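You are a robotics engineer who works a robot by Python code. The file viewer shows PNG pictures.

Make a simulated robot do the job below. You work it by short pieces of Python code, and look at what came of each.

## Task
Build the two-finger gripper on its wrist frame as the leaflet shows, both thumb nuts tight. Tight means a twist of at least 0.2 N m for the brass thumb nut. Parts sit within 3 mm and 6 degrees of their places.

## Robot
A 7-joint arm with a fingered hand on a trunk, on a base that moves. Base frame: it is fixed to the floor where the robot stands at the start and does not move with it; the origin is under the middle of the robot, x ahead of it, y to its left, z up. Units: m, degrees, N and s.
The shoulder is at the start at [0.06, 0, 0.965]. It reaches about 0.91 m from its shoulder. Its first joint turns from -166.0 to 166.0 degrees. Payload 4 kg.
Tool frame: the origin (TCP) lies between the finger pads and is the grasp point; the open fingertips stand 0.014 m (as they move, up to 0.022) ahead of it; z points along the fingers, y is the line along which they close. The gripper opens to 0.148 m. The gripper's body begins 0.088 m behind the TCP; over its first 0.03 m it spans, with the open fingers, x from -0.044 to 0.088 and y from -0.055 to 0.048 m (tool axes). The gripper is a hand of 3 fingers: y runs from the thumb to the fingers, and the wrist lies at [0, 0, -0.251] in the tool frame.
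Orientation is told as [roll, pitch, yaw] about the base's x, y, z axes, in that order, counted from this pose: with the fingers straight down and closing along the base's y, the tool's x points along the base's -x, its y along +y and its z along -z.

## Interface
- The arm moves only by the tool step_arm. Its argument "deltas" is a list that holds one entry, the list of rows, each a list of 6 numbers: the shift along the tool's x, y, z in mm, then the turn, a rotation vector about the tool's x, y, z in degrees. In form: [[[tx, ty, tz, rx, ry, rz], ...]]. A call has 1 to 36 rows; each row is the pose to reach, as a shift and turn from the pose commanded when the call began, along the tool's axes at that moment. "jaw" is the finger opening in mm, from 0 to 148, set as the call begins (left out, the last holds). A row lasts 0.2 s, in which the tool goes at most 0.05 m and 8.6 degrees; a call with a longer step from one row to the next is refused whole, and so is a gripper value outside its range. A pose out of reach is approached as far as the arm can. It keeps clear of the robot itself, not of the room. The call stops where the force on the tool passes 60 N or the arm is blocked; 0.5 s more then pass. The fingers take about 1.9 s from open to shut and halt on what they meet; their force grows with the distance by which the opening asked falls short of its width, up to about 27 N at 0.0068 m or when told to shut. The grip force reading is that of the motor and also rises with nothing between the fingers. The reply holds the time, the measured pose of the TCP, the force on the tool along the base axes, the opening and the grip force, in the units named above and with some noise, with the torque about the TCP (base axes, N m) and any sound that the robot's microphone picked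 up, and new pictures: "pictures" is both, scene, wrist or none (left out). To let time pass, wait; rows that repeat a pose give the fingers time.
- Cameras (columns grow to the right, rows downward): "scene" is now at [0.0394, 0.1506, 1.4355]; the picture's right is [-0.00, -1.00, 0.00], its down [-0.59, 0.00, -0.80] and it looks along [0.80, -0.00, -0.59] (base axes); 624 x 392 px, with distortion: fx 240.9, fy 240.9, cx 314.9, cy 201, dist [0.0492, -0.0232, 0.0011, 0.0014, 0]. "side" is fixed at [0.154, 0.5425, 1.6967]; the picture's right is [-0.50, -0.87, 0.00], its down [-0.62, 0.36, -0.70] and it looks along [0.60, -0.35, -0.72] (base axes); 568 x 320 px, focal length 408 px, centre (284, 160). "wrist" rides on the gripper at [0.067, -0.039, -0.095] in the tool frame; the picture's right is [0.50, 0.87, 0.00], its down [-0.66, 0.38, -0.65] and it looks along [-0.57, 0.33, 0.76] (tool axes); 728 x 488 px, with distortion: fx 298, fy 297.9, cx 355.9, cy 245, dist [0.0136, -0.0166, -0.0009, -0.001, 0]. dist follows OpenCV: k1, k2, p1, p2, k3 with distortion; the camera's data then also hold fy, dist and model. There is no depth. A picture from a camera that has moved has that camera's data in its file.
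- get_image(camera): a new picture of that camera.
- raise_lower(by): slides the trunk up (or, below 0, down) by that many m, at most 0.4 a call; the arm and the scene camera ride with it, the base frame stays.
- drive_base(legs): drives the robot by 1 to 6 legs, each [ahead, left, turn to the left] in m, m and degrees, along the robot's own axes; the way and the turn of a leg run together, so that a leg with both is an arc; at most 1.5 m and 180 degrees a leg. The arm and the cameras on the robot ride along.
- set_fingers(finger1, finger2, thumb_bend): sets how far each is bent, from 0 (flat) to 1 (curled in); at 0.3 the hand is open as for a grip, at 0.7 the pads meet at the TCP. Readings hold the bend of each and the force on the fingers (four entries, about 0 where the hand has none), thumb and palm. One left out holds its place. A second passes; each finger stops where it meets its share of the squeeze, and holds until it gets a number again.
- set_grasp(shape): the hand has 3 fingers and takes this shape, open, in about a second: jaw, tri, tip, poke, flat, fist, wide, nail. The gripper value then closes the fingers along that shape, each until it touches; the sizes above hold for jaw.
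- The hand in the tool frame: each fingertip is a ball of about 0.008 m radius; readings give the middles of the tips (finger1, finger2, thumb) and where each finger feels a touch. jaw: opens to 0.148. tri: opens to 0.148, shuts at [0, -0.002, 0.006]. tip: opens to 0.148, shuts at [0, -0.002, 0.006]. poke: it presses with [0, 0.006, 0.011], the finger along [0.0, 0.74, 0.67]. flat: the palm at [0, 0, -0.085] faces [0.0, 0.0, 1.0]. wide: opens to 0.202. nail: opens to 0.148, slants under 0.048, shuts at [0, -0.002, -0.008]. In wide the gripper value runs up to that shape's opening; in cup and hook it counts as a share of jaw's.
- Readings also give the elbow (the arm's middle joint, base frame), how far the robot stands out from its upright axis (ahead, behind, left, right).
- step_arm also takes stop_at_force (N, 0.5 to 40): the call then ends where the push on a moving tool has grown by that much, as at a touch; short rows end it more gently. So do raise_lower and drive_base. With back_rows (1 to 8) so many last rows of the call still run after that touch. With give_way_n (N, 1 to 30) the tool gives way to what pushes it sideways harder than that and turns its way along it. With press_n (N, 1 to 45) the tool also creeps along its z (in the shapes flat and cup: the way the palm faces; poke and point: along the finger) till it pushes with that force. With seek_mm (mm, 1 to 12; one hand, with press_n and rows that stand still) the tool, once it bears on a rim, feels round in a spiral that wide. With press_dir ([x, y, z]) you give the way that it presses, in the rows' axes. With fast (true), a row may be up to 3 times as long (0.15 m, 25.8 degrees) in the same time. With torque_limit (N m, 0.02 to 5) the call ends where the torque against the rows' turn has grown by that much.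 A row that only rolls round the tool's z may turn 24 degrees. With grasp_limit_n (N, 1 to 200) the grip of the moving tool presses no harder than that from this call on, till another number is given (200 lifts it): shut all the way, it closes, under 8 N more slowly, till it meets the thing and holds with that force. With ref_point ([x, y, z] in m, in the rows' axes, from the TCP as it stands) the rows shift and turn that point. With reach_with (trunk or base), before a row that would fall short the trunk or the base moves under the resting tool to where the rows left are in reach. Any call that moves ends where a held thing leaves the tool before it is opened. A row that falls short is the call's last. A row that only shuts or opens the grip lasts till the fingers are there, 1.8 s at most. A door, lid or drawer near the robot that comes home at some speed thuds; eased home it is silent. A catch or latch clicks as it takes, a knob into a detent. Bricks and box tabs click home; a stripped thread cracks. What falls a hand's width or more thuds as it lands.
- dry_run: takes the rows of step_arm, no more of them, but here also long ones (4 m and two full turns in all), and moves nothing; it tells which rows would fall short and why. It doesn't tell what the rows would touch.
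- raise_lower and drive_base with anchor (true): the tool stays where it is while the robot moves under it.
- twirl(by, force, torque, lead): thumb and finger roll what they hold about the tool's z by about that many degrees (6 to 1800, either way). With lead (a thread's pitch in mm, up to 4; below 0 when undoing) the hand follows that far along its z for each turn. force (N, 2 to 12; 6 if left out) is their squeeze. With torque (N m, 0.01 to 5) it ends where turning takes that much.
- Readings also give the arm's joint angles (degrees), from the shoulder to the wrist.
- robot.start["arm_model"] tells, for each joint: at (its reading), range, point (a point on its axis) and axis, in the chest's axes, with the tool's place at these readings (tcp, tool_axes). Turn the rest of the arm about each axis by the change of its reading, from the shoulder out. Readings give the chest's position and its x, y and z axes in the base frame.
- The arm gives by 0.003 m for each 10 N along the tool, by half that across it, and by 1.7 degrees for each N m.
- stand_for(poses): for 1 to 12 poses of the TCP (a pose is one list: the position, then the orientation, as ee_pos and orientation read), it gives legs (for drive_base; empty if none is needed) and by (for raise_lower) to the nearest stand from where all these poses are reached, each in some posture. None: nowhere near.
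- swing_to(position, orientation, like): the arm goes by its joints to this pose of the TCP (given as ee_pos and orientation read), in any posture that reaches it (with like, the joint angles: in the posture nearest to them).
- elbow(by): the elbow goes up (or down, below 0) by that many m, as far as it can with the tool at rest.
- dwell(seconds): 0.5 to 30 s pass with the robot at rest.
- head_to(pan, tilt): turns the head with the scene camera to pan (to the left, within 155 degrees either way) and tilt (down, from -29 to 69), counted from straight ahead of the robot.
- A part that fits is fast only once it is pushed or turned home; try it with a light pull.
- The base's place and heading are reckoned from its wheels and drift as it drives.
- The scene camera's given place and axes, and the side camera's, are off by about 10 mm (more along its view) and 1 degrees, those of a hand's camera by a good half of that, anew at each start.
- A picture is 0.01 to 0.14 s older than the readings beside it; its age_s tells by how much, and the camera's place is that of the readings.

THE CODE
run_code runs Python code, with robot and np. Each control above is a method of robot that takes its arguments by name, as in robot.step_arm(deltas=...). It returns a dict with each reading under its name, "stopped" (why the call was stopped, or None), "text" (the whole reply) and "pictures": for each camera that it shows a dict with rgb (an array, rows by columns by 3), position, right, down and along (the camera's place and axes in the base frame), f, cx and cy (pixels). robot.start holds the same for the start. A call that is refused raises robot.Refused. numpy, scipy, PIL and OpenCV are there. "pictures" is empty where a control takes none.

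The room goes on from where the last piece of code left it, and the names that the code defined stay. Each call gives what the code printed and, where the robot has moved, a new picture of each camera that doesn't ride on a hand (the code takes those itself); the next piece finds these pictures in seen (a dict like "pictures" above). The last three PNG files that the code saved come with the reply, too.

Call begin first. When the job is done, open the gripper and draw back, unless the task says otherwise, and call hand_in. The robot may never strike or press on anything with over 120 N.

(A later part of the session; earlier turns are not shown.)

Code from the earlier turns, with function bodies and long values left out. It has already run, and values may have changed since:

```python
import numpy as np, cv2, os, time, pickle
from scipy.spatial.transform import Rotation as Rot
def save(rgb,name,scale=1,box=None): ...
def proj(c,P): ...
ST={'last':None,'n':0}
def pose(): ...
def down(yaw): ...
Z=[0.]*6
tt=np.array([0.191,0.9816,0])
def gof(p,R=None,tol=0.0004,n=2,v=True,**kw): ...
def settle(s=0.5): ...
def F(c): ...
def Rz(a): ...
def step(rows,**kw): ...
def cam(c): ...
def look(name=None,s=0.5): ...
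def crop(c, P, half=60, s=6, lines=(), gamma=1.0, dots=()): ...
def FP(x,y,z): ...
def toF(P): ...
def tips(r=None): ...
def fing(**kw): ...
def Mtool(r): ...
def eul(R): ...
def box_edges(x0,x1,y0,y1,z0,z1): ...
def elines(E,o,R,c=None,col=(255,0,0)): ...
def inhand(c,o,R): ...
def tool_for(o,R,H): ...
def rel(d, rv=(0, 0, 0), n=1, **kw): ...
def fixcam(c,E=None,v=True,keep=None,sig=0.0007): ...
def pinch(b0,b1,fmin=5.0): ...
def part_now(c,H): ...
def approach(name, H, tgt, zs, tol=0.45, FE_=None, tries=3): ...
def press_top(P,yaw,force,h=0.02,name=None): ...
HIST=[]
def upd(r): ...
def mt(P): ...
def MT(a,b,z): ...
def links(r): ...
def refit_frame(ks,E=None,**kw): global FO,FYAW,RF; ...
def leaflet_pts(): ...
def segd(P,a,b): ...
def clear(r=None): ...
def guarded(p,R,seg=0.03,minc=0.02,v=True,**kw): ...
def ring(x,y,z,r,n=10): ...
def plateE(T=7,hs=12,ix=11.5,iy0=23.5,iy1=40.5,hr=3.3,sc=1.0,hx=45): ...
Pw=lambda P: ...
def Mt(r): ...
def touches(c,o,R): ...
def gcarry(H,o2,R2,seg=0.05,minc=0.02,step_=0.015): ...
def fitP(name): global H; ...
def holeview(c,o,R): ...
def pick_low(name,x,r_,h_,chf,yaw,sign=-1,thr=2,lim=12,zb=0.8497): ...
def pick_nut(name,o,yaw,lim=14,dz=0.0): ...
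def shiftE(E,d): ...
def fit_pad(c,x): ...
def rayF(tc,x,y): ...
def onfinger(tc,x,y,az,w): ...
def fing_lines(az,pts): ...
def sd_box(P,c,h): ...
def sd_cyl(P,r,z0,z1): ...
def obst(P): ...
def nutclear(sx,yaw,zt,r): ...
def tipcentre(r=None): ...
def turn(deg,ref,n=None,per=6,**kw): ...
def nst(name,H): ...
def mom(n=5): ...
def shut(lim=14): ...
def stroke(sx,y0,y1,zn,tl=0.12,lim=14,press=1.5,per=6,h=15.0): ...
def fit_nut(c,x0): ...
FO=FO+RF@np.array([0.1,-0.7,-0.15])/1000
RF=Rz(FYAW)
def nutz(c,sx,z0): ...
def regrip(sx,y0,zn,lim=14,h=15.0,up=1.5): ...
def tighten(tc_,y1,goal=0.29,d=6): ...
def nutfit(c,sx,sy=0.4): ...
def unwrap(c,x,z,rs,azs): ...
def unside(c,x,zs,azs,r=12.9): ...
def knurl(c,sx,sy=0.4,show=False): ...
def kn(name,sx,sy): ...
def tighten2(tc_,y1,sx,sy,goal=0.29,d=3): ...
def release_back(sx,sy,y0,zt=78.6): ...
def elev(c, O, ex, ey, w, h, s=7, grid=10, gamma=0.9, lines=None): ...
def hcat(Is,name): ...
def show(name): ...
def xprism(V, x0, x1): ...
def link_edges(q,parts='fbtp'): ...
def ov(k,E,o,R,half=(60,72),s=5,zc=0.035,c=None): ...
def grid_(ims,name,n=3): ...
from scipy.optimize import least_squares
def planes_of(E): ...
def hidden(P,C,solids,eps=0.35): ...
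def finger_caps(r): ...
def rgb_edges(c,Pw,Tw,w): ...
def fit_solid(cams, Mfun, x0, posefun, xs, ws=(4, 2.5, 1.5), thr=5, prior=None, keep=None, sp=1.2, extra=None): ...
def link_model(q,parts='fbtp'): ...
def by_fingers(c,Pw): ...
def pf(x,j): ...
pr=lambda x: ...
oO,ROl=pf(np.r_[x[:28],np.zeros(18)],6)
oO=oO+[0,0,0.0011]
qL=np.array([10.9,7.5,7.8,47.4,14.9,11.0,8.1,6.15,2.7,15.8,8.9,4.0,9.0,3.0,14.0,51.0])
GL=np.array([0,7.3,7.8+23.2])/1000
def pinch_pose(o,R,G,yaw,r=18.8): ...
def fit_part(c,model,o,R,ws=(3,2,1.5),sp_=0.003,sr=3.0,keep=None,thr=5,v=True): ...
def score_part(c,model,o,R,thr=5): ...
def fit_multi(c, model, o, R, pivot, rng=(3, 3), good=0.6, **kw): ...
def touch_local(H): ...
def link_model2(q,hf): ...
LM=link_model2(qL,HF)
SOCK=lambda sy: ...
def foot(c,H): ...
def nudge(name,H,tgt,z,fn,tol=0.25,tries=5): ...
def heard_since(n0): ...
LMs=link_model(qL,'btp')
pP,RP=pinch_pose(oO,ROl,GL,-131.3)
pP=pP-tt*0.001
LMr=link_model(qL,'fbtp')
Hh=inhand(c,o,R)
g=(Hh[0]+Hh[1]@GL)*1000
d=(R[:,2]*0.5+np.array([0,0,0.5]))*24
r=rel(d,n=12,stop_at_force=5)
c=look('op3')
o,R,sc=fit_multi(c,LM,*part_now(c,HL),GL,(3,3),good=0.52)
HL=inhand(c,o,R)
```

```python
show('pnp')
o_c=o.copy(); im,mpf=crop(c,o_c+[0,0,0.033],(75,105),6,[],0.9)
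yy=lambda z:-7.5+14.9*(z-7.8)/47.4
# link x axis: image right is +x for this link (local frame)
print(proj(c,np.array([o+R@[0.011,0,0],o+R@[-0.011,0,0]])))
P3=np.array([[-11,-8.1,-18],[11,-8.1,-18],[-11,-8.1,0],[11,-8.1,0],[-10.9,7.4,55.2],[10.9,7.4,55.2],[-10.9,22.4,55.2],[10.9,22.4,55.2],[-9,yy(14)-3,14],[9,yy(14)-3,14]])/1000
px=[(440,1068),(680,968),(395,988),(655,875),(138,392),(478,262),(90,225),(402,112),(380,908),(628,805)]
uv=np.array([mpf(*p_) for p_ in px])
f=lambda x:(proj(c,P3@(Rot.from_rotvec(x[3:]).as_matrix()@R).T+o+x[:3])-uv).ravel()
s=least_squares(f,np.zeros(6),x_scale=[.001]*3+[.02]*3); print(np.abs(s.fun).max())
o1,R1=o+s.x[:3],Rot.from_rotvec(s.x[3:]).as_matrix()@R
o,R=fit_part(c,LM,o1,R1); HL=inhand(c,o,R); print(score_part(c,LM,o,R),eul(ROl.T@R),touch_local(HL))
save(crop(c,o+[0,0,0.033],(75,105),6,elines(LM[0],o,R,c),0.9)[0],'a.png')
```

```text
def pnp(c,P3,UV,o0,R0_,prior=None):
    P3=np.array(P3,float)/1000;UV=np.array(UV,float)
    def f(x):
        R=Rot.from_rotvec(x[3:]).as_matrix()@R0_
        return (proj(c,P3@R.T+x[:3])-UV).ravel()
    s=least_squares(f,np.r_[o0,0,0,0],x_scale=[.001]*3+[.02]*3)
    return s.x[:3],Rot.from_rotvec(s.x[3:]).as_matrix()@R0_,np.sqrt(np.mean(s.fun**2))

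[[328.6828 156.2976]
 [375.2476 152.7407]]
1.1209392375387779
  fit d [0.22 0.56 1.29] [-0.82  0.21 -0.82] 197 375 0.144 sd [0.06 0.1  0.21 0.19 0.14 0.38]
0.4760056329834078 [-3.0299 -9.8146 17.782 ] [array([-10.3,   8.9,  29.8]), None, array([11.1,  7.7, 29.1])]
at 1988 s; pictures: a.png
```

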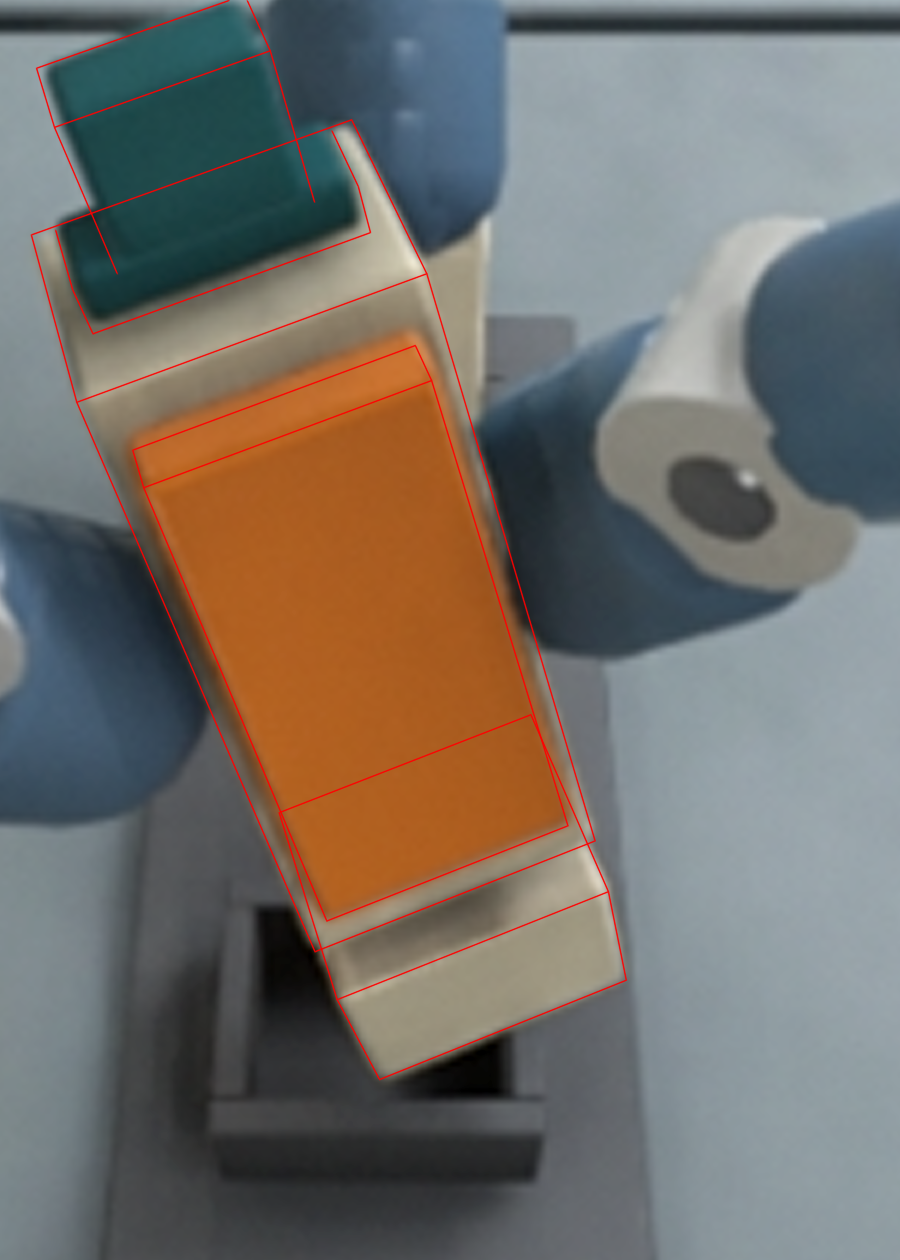

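```python
RO=RF@Rz(180)
p,Rt=pose(); o1=p+Rt@HL[0]; R1=Rt@HL[1]
gcarry(HL,np.r_[o1[:2],0.965],R1)
gcarry(HL,MT(0.58,-0.10,1.02),RO); print(ST['last']['orientation'],tips())
c=look('op4'); o,R,sc=fit_multi(c,LM,*part_now(c,HL),GL,(2,2),good=0.55); o,R=fit_part(c,LM,o,R,ws=(1.5,1.5)); HL=inhand(c,o,R); print(sc,eul(RO.T@R),touch_local(HL),HL[0]*1000)
save(crop(c,o+[0,0,0.033],(75,105),6,elines(LM[0],o,R,c),0.9)[0],'a.png')
```

```text
[ 0.662 -0.194  0.999] clear 0.324 cam [24.1, 33.0, -7.6, 94.7, 5.2, 52.5, -3.4] [5.7, 0.0, 0.1, 0.1, 5.7, 0.1]
   [ 0.569 -0.117  1.053] clear 0.261 cam [16.6, 4.8, -11.4, 126.5, 3.8, 38.8, 18.7] [5.8, 0.0, 0.1, 0.0, 5.7, 0.0]
[9.0, 5.0, -149.6] (r24.9 a22 z8.3) (r28.4 a151 z6.3) (r13.9 a-92 z3.7)
  fit d [ 0.08 -0.06 -0.06] [-0.01 -0.18  0.22] 210 371 0.163 sd [0.12 0.11 0.2  0.23 0.22 0.45]
0.46 [0.1621 0.0559 1.0465] [array([-11.3,   8.4,  29.2]), None, array([11.6,  7.8, 28.7])] [ 15.3189 -12.5532  34.5584]
at 1993 s; pictures: scene, side, a.png
```

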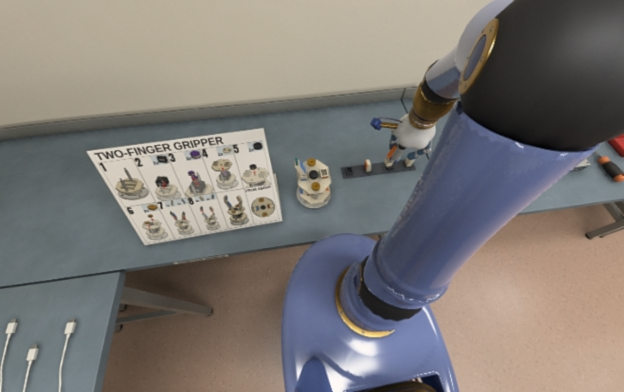

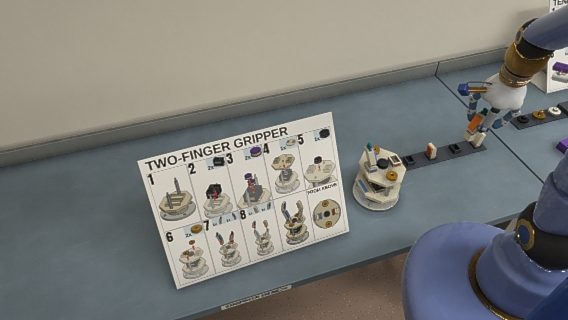

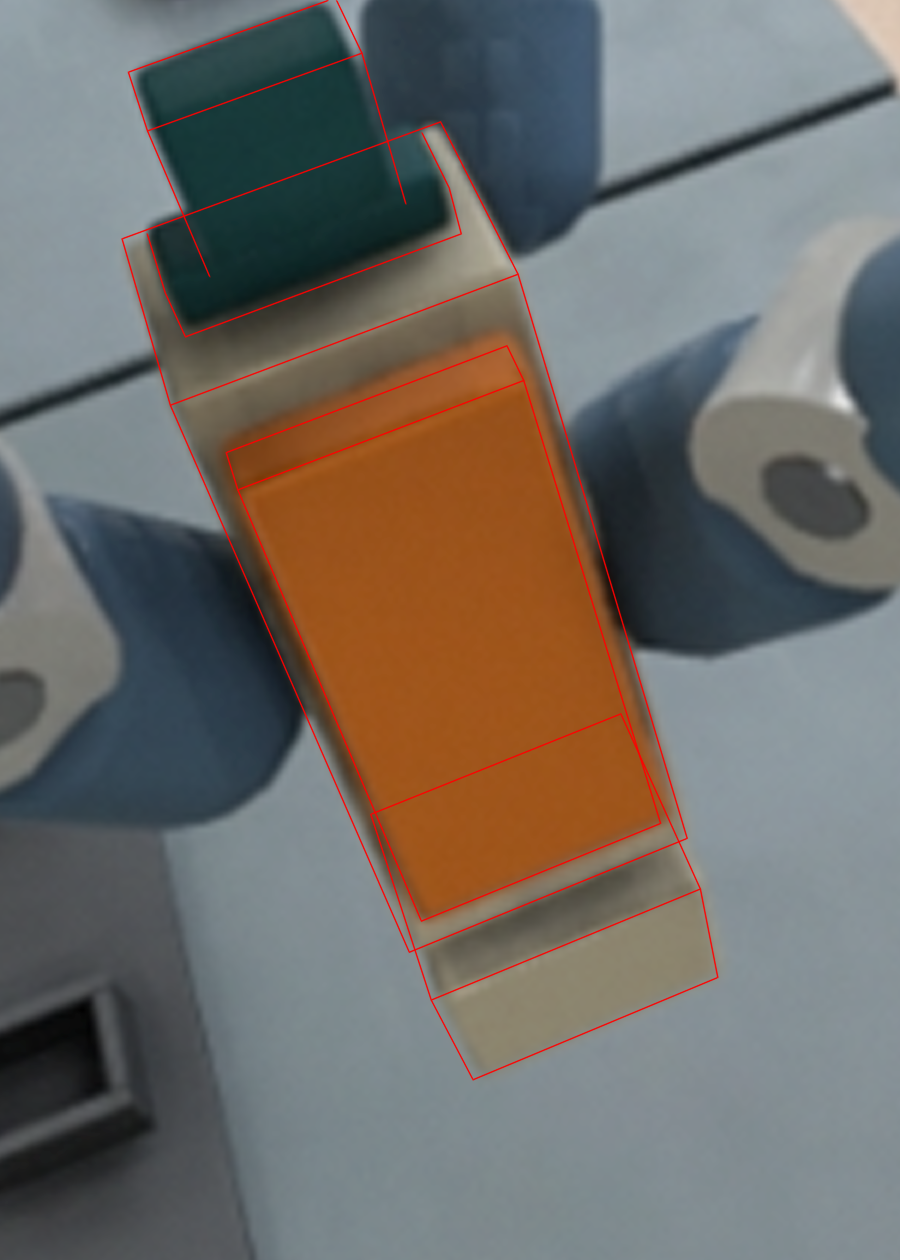

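```python
def segdist(a,b,c_,d_,n=25):
    s_=np.linspace(0,1,n)[:,None]; A=a+(b-a)*s_; B=c_+(d_-c_)*s_; return np.linalg.norm(A[:,None]-B[None],axis=2).min()
def hand_clear(p,R,r,obs):
    caps=finger_caps(r)+[(np.array([30,-20,-130.]),np.array([75,-42,-105.]),25),(np.array([0,0,-135.]),np.array([0,0,-200.]),50)]
    out=[]
    for a,b,rad in caps:
        A,B=toF(p+R@a/1000),toF(p+R@b/1000); out.append(min(segdist(A,B,np.array(u,float),np.array(v,float))-rr for u,v,rr in obs)-rad)
    return np.round(out,0)
BLUE=[((0,32,80),(0,47,133),13.5),((0,47,133),(0,47,147),8)]
print(hand_clear(*tool_for(FP(0,-32,80.5),RO,HL),ST['last'],BLUE))
gcarry(HL,FP(0,-32,122),RO)
c=approach('op5',HL,(0,-32.7),[108,99],tol=1.0,tries=1)
c=nudge('op6',HL,(0,-32.7),77,foot); o,R=part_now(c,HL); print(eul(RO.T@R),clear())
save(crop(c,FP(0,-32,80),(70,55),9,elines(LM[0],o,R,c)+elines(SOCK(-32),FO,RF,c,(0,255,0)),1.2)[0],'a.png')
save(crop(c,FP(0,-32,80),(70,55),9,[],1.3)[0],'b.png'); save(F(c),'c.png')
```

```text
[ 56.  63.  68.  89. 107. 120.  52.  50.  48.  39.  80.]
   [0.59  0.068 1.052] clear 0.087 cam [-2.3, 2.5, 3.6, 129.4, -6.9, 39.3, 61.3] [5.7, 0.0, 0.1, 0.0, 5.7, 0.0]
  at [  0.36 -33.07 121.58] [0.08, 0.07, -0.27]
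  at [  0.76 -31.88 108.11] [0.04, 0.0, -0.7]
  at [ -0.24 -32.64  99.1 ]
  at [ -0.15 -32.55  81.11] [-0.26, 0.25, -0.28]
  at [ -0.05 -33.2   76.55] [0.17, 0.28, -0.38]
  at [  0.23 -32.82  77.81] [0.02, -0.13, -0.27]
  at [ -0.44 -33.23  75.86] [-0.18, 0.31, -0.56]
  at [  0.73 -32.1   77.51] [0.11, -0.16, -0.15]
[-0.2166  0.0516 -0.2226] (np.float64(0.07905961394983435), 'cam')
at 2013 s; pictures: scene, side, a.png, b.png, c.png
```

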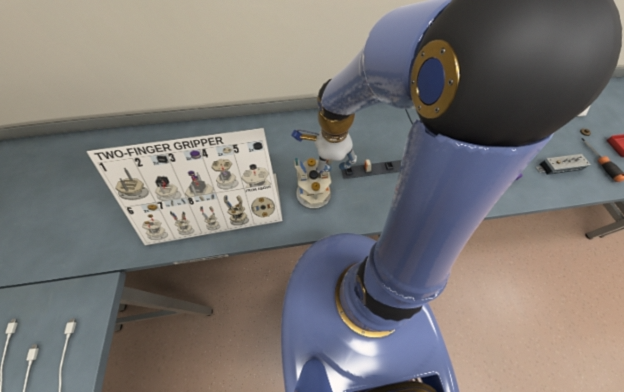

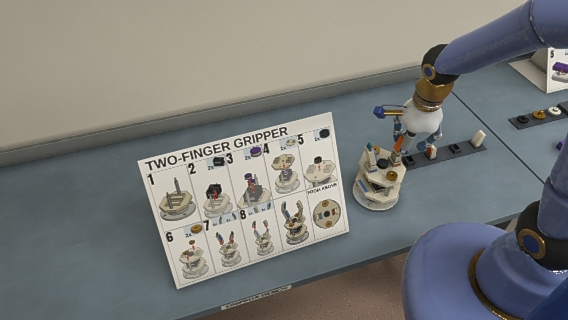

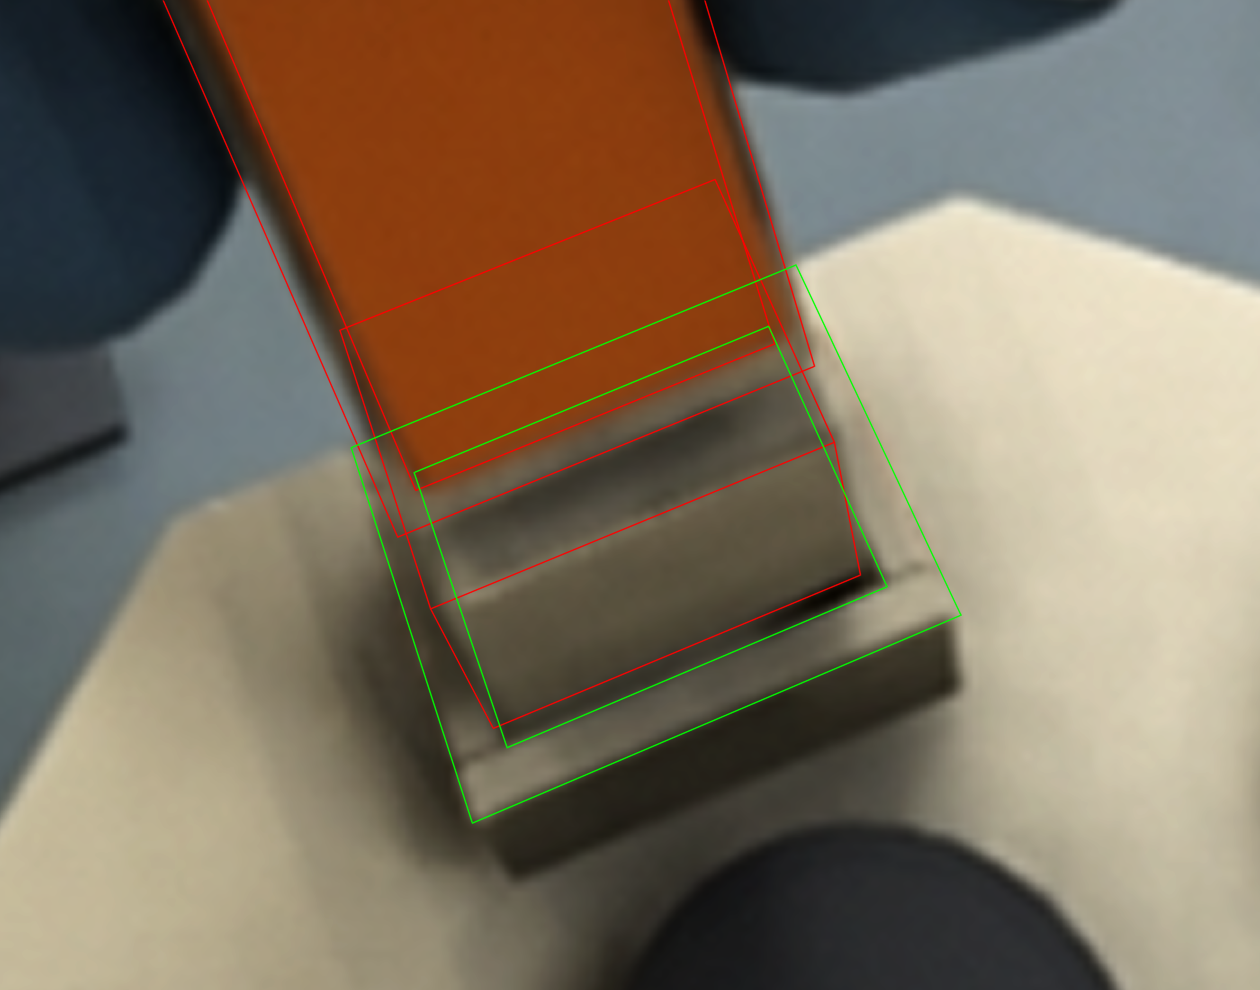

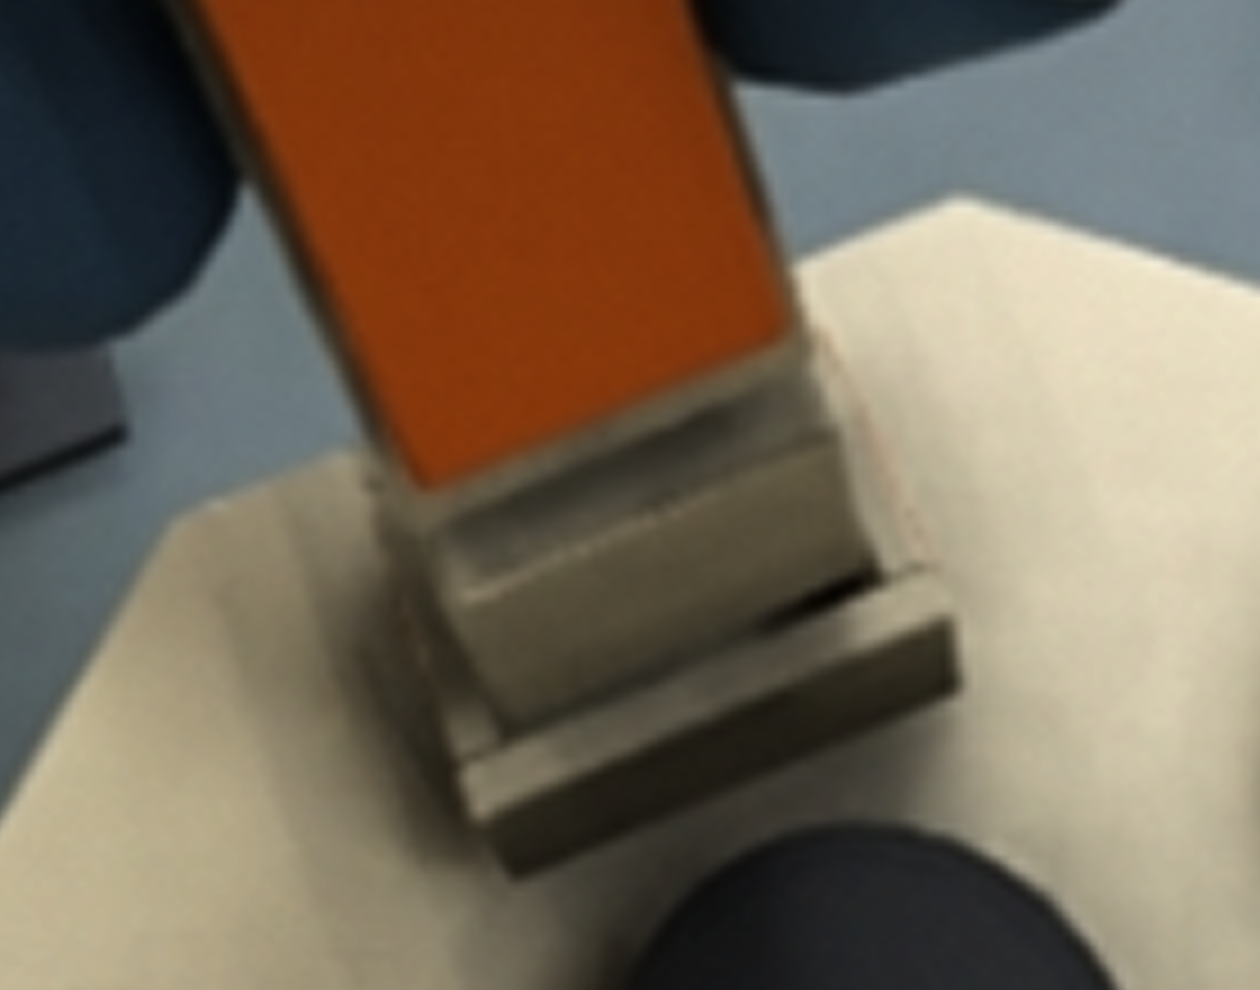

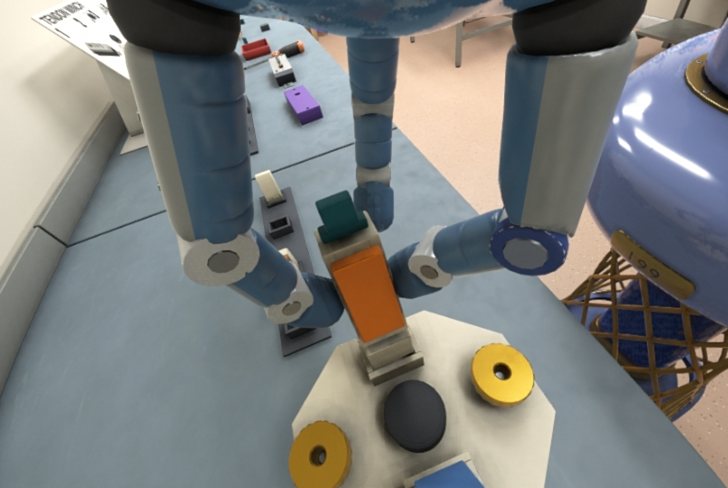

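```python
def try_insert(name,H,tgt,z0,fn,zin,depth=8,tries=4,f=2):
    for i in range(tries):
        c=fixcam(look(name),v=False); p_=fn(c,H); e=np.r_[tgt,z0]-p_; print('  from',p_.round(2))
        if np.linalg.norm(e[:2])>0.45:
            rel([0,0,3],n=1); rel(RF@(e*[0.6,0.6,1])+[0,0,-3],n=4); c=fixcam(look(name),v=False); p_=fn(c,H); print('  now',p_.round(2))
        d=p_[2]-(z0-depth); r=rel([0,0,-d],n=int(d/0.8),stop_at_force=f)
        c=fixcam(look(name),v=False); p_=fn(c,H); print('  down',p_.round(2),ST['last']['mean force'],bool(r['stopped']))
        if p_[2]<zin: return c,True
        rel([0,0,3.5],n=2)
    return c,False
c,ok=try_insert('op7',HL,(0.1,-32.6),77,foot,72.5,tries=2); o,R=part_now(c,HL); print(ok)
save(crop(c,FP(0,-32,80),(70,55),9,elines(LM[0],o,R,c),1.0)[0],'a.png')
```

```text
from [  0.48 -33.03  76.35]
  now [ -0.21 -32.39  77.51]
  down [ -0.65 -32.27  68.74] [0.53, 0.07, 0.09] False
True
at 2018 s; pictures: scene, side, a.png
```

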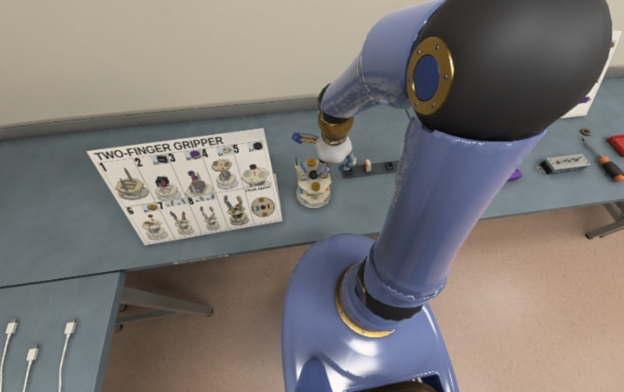

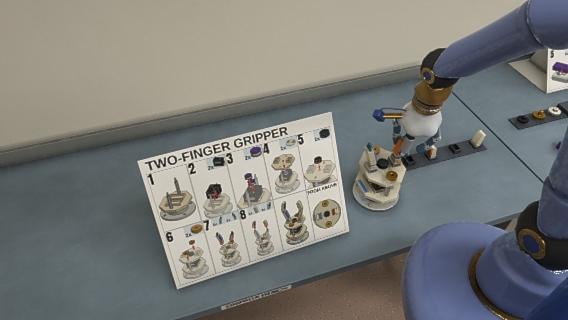

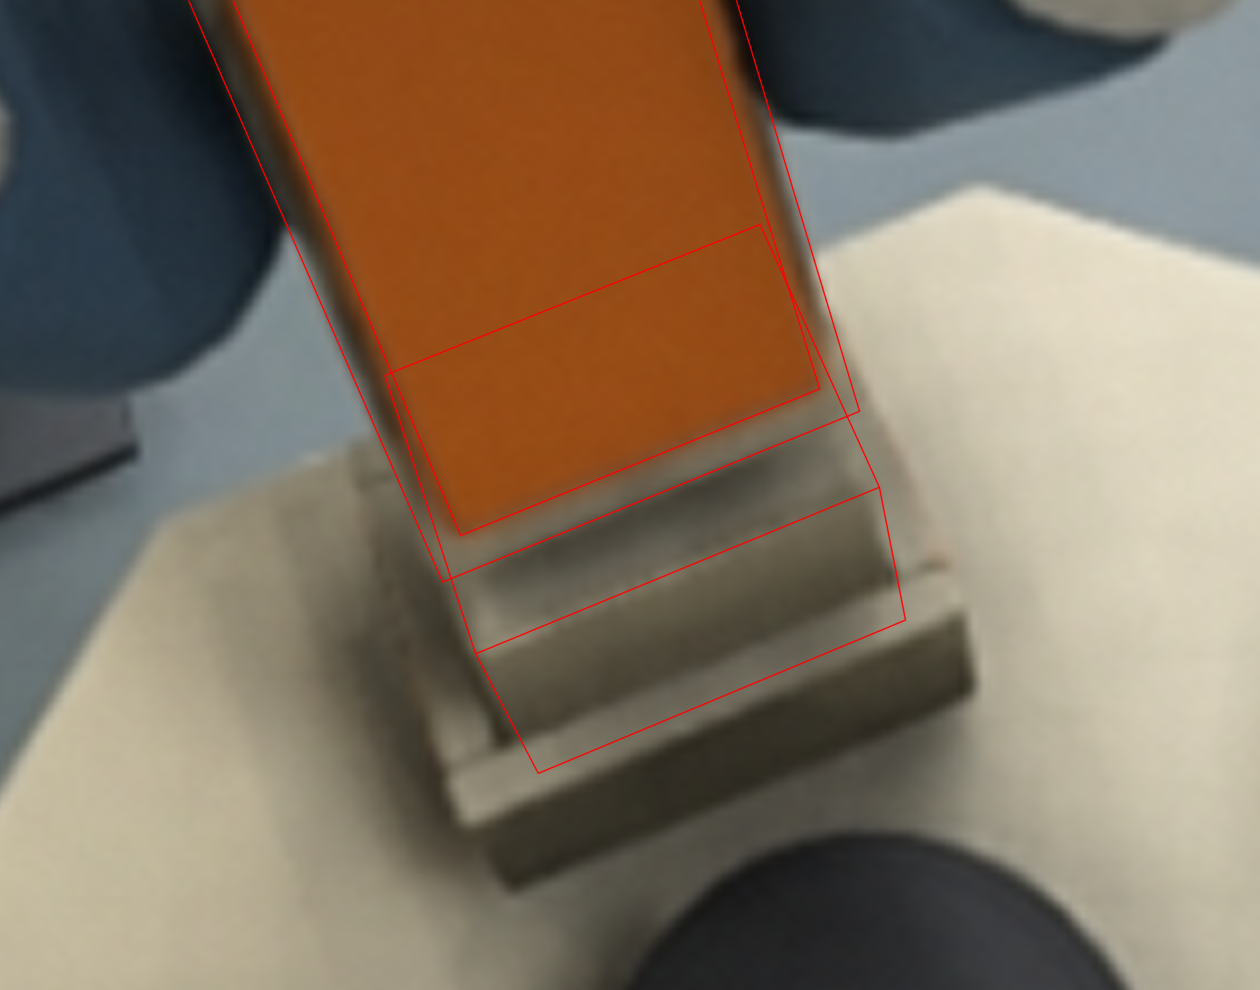

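```python
n0=len(HIST)
r=rel(RF@np.array([0.5,0,-9]),n=10,stop_at_force=3); print(r['stopped'],r['ft_force'],r['finger forces'])
c=fixcam(look('op8'),v=False); print(foot(c,HL).round(2),ST['last']['mean force'])
dn=list(map(float,pose()[1].T@np.array([0,0,-1.])))
for fN in (4,6,7.5):
    if heard_since(n0): break
    r=step([Z]*4,press_n=fN,press_dir=dn); c=fixcam(look('op9'),v=False); f_=foot(c,HL); print(fN,f_.round(2),ST['last']['mean force'],r['finger forces'],tips())
    if f_[2]<59.5: break
o,R,sc=fit_multi(c,LMs,FP(0,-32,81),RO,np.array([0,0,-0.01]),(2,2),good=0.45,sp_=0.001); print(sc,toF(o).round(2),eul(RO.T@R))
save(crop(c,o+[0,0,0.033],(75,105),6,elines(LMs[0],o,R,c),0.9)[0],'a.png')
```

```text
>> 2020.7 ['heard: snap', 'stopped in row 10: the force on the tool changed by as much as was ask'] ['heard']
stopped in row 10: the force on the tool changed by as much as was asked; the commanded pose now lies on the row's line, as far along as the tool got [0.5, 1.1, 0.4] [5.9, 0.2, 0.0, 0.0, 5.0, 0.0]
[  0.2  -32.19  62.23] [1.33, 0.65, 0.54]
0.42 [  0.49 -32.47  80.09] [-0.2778  0.0595 -0.3098]
at 2021 s; pictures: scene, side, a.png
```

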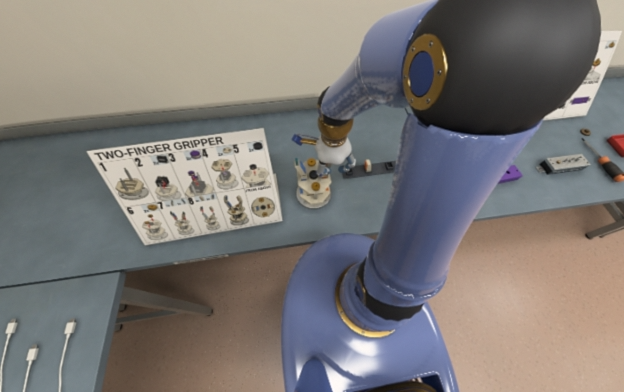

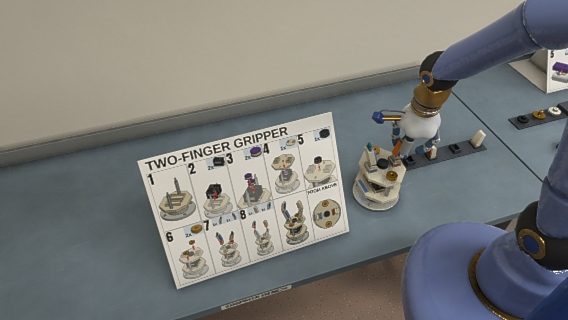

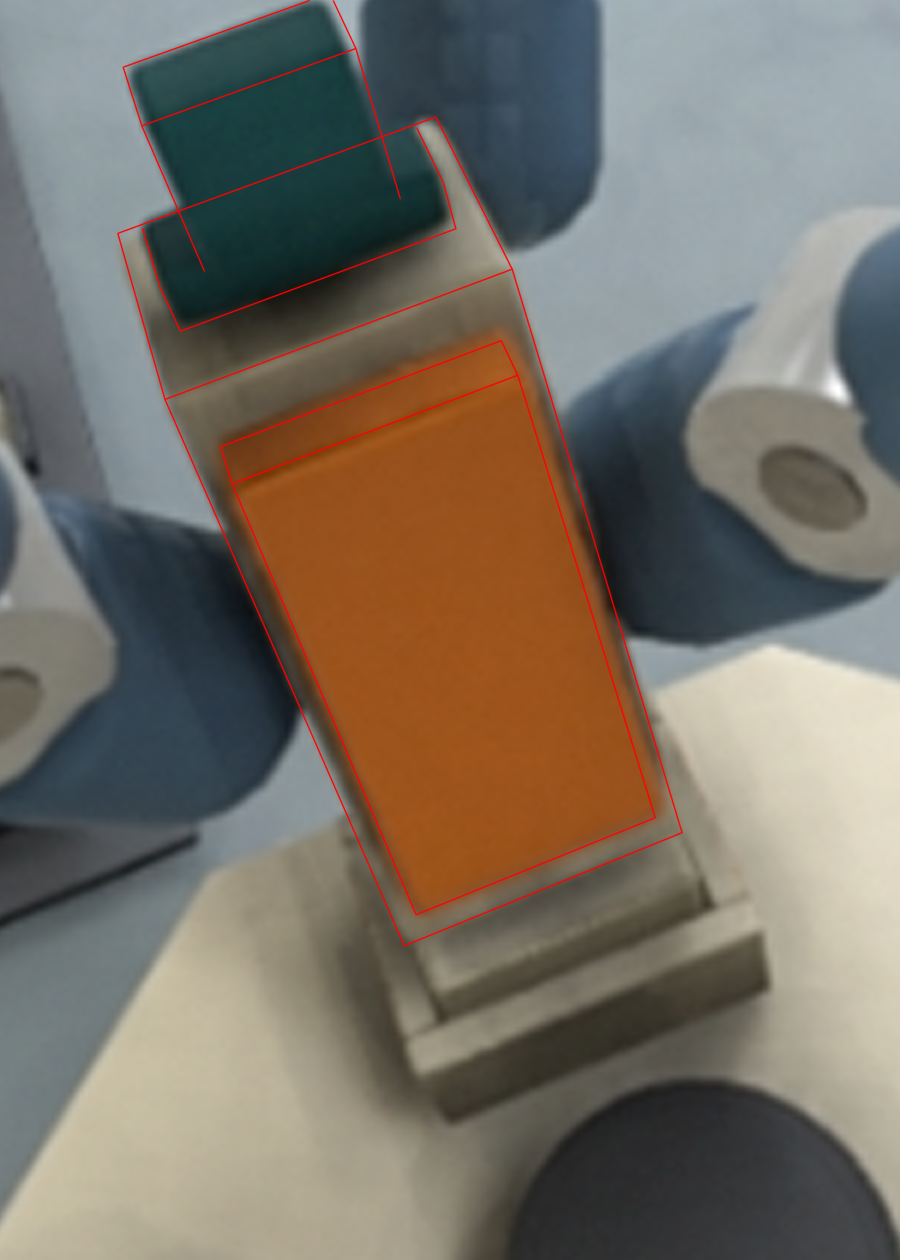

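```python
fing(finger1=0.51,thumb_bend=0.51,finger2=0.54); r=settle(0.7); print(tips(),r['finger forces'])
p,Rt=pose(); print([toF(p+Rt@np.array(t_)).round(1) for t_ in r['fingertips']])
r=rel([0,0,65],n=10,stop_at_force=3); print(r['stopped'],clear())
# views of both links from the near side and from above
guarded(FP(-20,-45,200),down(-90),seg=0.06,v=False); c=look('lk1')
guarded(FP(-50,0,185),down(-42),seg=0.06,v=False); c2=look('lk2'); print(clear())
save(F(c),'a.png'); save(F(c2),'b.png')
```

```text
{'finger1': 0.51, 'thumb_bend': 0.51, 'finger2': 0.54} [0.51, 0.54, 0.51] (r42.2 a29 z5.8) (r37.9 a150 z6.8) (r42.8 a-90 z5.8) [0.0, 0.0, 0.0, 0.0, 0.1, 0.0] 0.0586 0.1 None
(r42.2 a29 z5.8) (r37.9 a150 z6.8) (r42.8 a-90 z5.8) [0.0, 0.0, 0.0, 0.0, 0.1, 0.1]
[array([ 32.4, -41.4, 114.9]), array([-20.3, -86.3, 107.4]), array([-36. , -18.3, 102.3])]
None (np.float64(0.09797325960826125), 'cam')
(np.float64(0.11508592839911354), 'f0')
at 2036 s; pictures: scene, side, a.png, b.png
```

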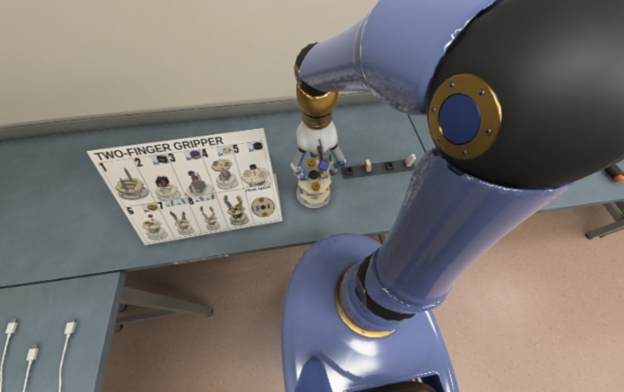

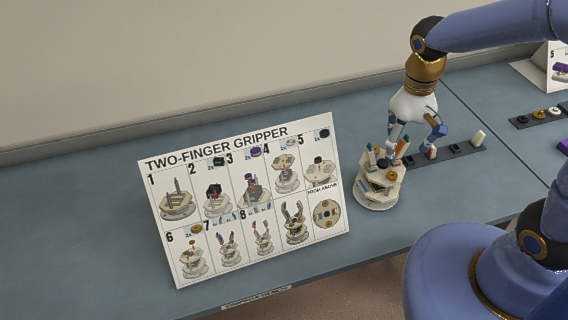

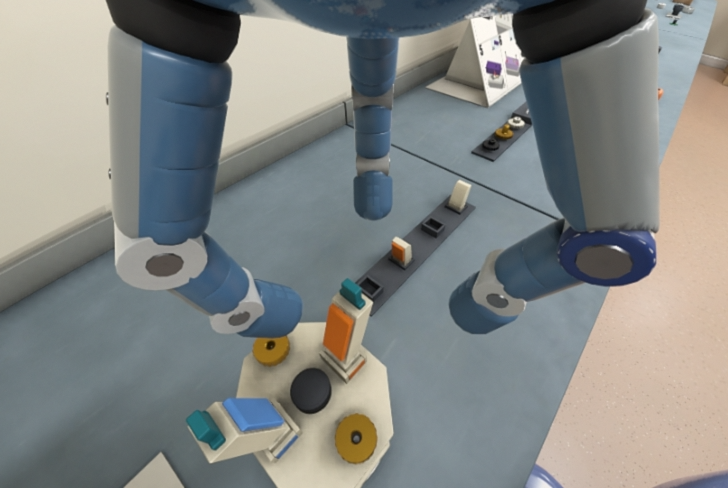

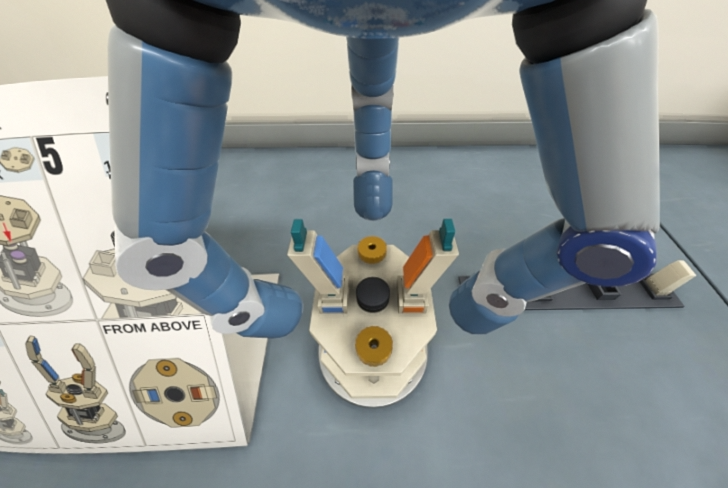

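```python
r=step([Z]*4,jaw=148)
guarded(FP(-50,-20,215),down(-42),seg=0.06,v=False)
guarded(MT(0.60,-0.10,1.10),down(-42),seg=0.08,v=False)
TO=MT(0.667,-0.097,0.875); TB=MT(0.665,-0.245,0.875)
views=[('tv1',MT(0.575,-0.125,0.895),-42),('tv2',MT(0.575,-0.215,0.895),-42),('tv2b',MT(0.575,-0.215,0.95),-42),('tv3',MT(0.665,-0.225,0.93),-131),('tv4',MT(0.667,-0.085,0.93),-131),('tv4b',MT(0.667,-0.12,0.95),-42),('tv5',MT(0.667,-0.115,0.93),40),('tv6',MT(0.665,-0.25,0.93),20)]
for k,p,y in views:
    guarded(p,down(y),seg=0.07,v=False,stop_at_force=4) if False else guarded(p,down(y),seg=0.07,v=False)
    c=look(k); print(k,ST['last']['ee_pos'],ST['last']['joint angles'][6])
    if k=='tv1': break
save(F(c),'a.png')
print([toF(pose()[0]+pose()[1]@np.array(t_)).round(0) for t_ in ST['last']['fingertips']])
for k,p,y in views: print(k,[toF(p+down(y)@np.array(t_)).round(0) for t_ in ST['last']['fingertips']],toF(p+down(y)@np.array([0.067,-0.039,-0.095])).round(0))
```

```text
tv1 [0.5412, -0.2311, 0.8953] -92.5
[array([ -61., -171.,   -8.]), array([  64., -241.,   -7.]), array([ -57., -314.,   -9.])]
tv1 [array([ -61., -173.,   -9.]), array([  64., -242.,   -8.]), array([ -58., -315.,   -9.])] [ -95. -245.   93.]
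tv2 [array([ -58., -263.,   -9.]), array([  67., -332.,   -8.]), array([ -55., -405.,   -9.])] [ -93. -335.   93.]
tv2b [array([ -58., -263.,   46.]), array([  67., -332.,   47.]), array([ -55., -405.,   46.])] [ -93. -335.  148.]
tv3 [array([ 145., -297.,   26.]), array([  78., -423.,   27.]), array([   3., -302.,   26.])] [  72. -264.  128.]
tv4 [array([ 143., -157.,   26.]), array([  76., -283.,   27.]), array([   1., -162.,   26.])] [  70. -124.  128.]
tv4b [array([  31., -165.,   46.]), array([ 156., -235.,   47.]), array([  34., -307.,   46.])] [  -4. -237.  148.]
tv5 [array([  -3., -264.,   26.]), array([  84., -150.,   27.]), array([ 139., -281.,   26.])] [  64. -308.  128.]
tv6 [array([  -7., -371.,   26.]), array([ 113., -293.,   27.]), array([ 120., -435.,   26.])] [  40. -435.  128.]
at 2046 s; pictures: scene, side, a.png
```

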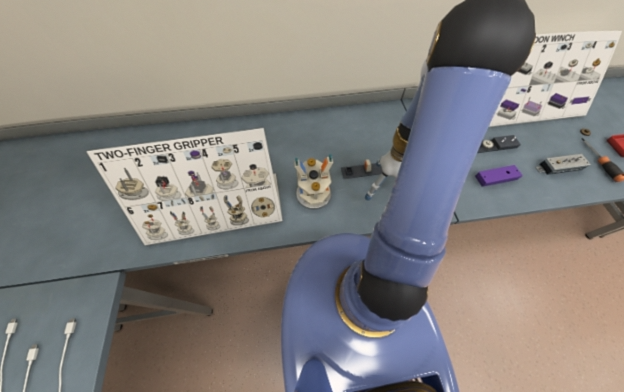

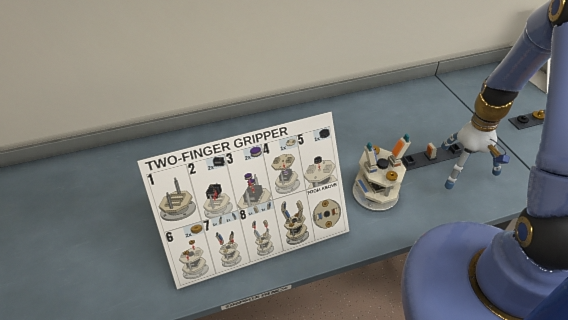

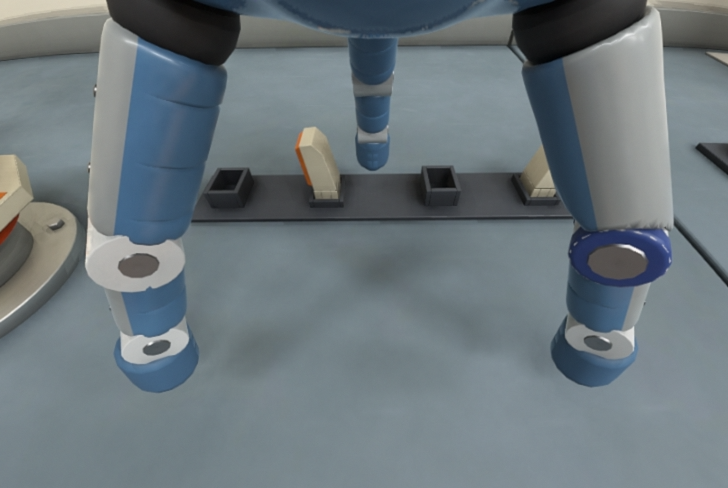

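```python
views[1]=('tv2',MT(0.565,-0.205,0.897),-42); views[2]=('tv2b',MT(0.585,-0.205,0.95),-42)
views[3]=('tv3',MT(0.665,-0.235,0.935),-131); views[4]=('tv4',MT(0.667,-0.095,0.935),-131); views[5]=('tv4b',MT(0.64,-0.10,0.95),-42); views[6]=('tv5',MT(0.667,-0.10,0.935),40); views[7]=('tv6',MT(0.665,-0.25,0.935),20)
for k,p,y in views[1:]:
    guarded(p,down(y),seg=0.07,v=False); c=look(k); print(k,ST['last']['ee_pos'],ST['last']['joint angles'][6])
grid_([crop(cam(k),P,(48,48),5,[],0.9)[0] for k,P in [('tv1',TO),('tv4',TO),('tv4b',TO),('tv5',TO),('tv2',TB),('tv2b',TB),('tv3',TB),('tv6',TB),('sv3',TB)]],'a.png')
```

```text
tv2 [0.5153, -0.3107, 0.8968] -101.3
tv2b [0.5349, -0.3112, 0.9514] -99.6
tv3 [0.6071, -0.3586, 0.9349] -21.1
tv4 [0.6359, -0.221, 0.9346] -8.3
tv4b [0.6088, -0.2224, 0.9505] -83.7
tv5 [0.6351, -0.2267, 0.9352] -150.0
tv6 [0.6052, -0.3727, 0.9344] -150.9
at 2076 s; pictures: scene, side, a.png
```

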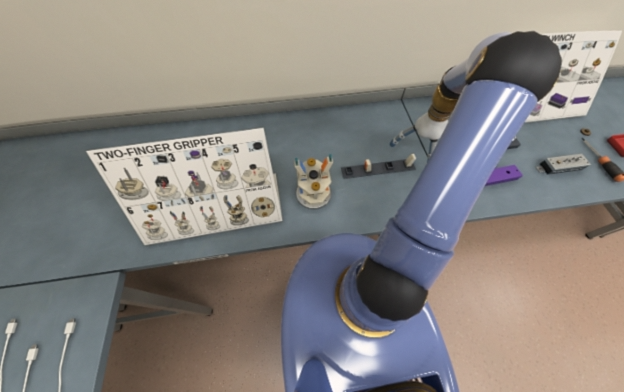

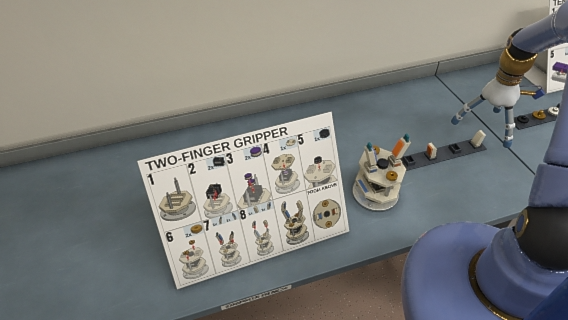

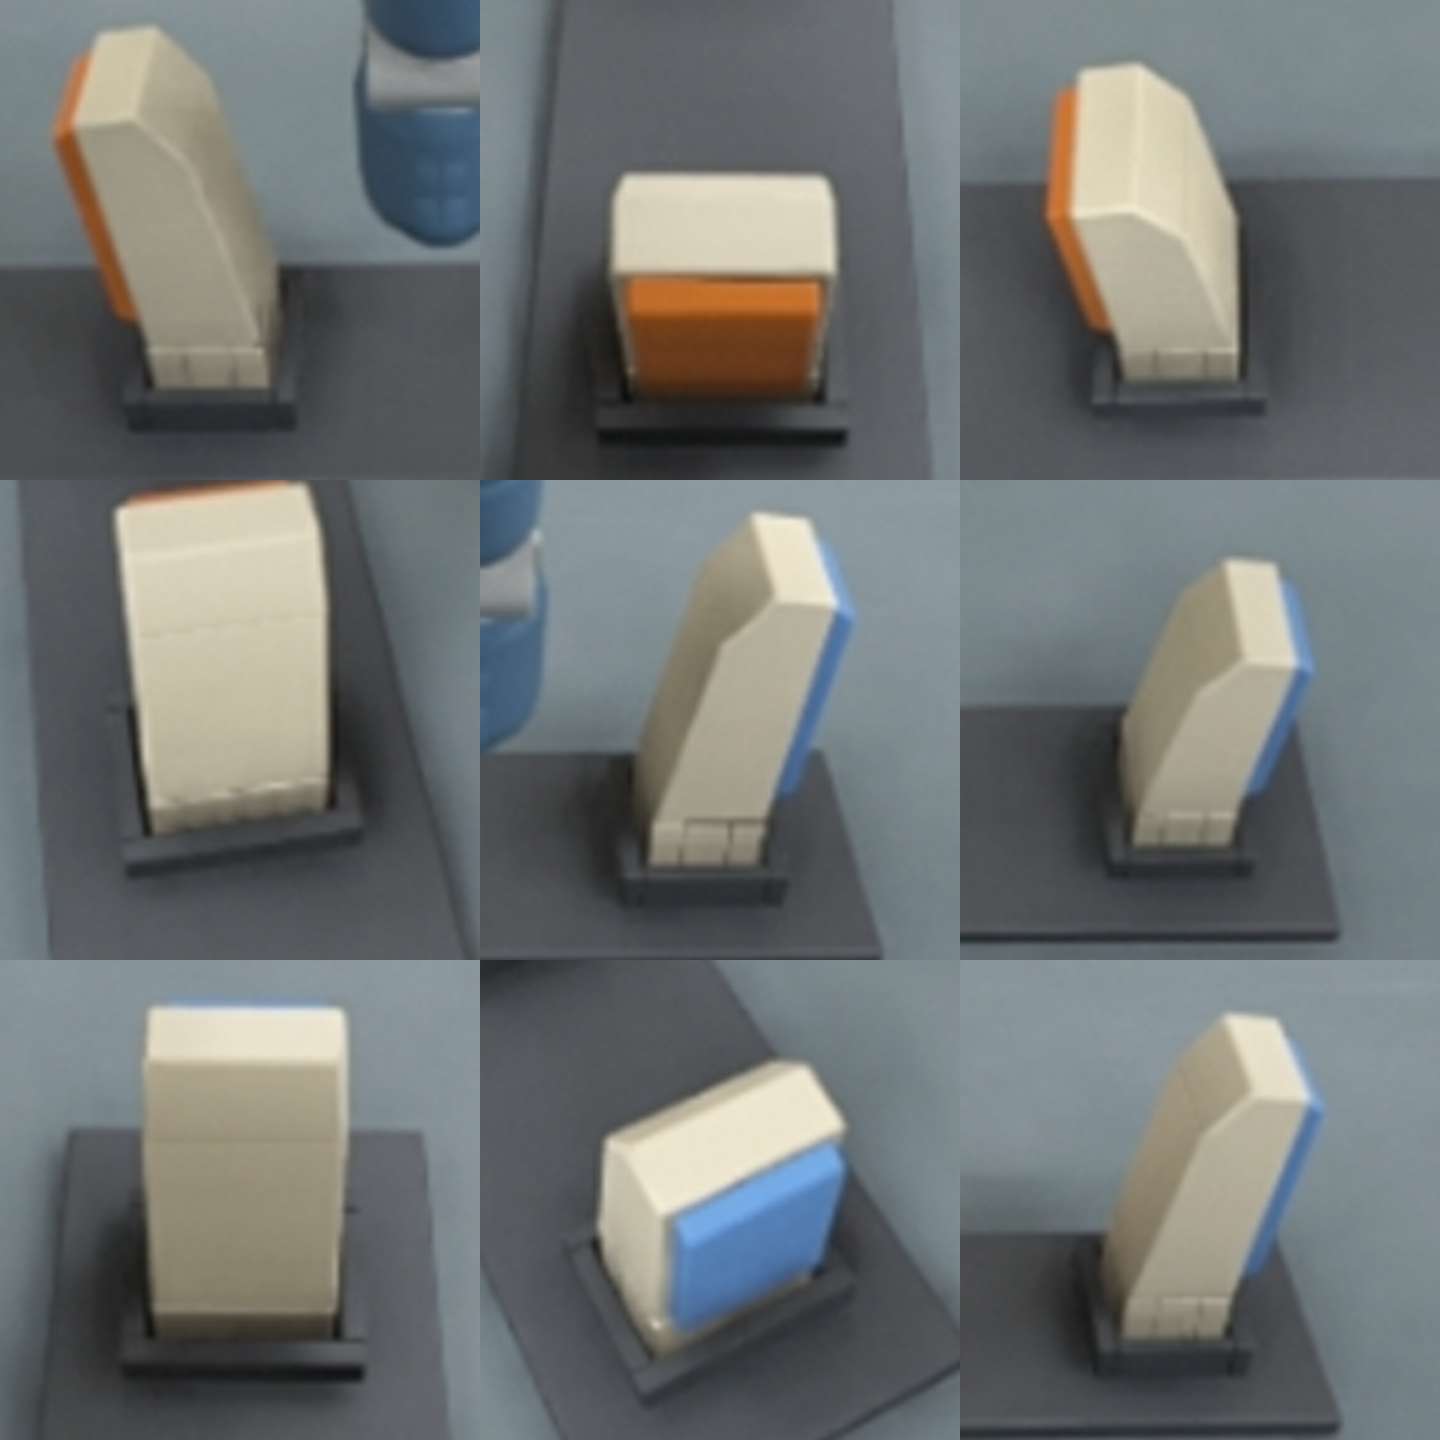

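```python
TK=['wx','by','y1','z1','y2','z2','y3','z3','px','pt','p0','p1']
def tip_model(q,hb=5.5,bottom=False,pad=True):
    wx,by,y1,z1,y2,z2,y3,z3,px,pt,p0,p1=q
    body=xprism([(-by,0),(by,0),(y1,z1),(y2,z2),(y3,z3)],-wx,wx); base=box_edges(-wx,wx,-by,by,-hb,0)
    yy=lambda z:by+(y1-by)*z/z1
    padE=xprism([(yy(p0),p0),(yy(p0)+pt,p0),(yy(p1)+pt,p1),(yy(p1),p1)],-px,px)
    E=[e for e in body if max(e[0][2],e[1][2])>0.1]+[e for e in base if (min(e[0][2],e[1][2])<-1 and (bottom or max(e[0][2],e[1][2])>-1))]
    if pad: E+=padE
    return E,[body,base,padE]
qT0=np.array([11,8,11.5,33.5,3.7,34,-1.5,28,9,3,4,31.])
oTO=MT(0.6665,-0.0965,0.865); oTB=MT(0.6645,-0.2445,0.865)
VO=['tv1','tv4','tv4b','tv5','sv1']; VB=['tv2','tv2b','tv3','tv6','sv3']
E=tip_model(qT0)[0]
grid_([crop(cam(k),o_+[0,0,0.012],(48,48),5,elines(E,o_,R_,cam(k)),0.9)[0] for k,o_,R_ in [(k,oTO,Rz(-12)) for k in VO[:4]]+[(k,oTB,Rz(168)) for k in VB]],'a.png')
```

```text
at 2076 s; pictures: a.png
```

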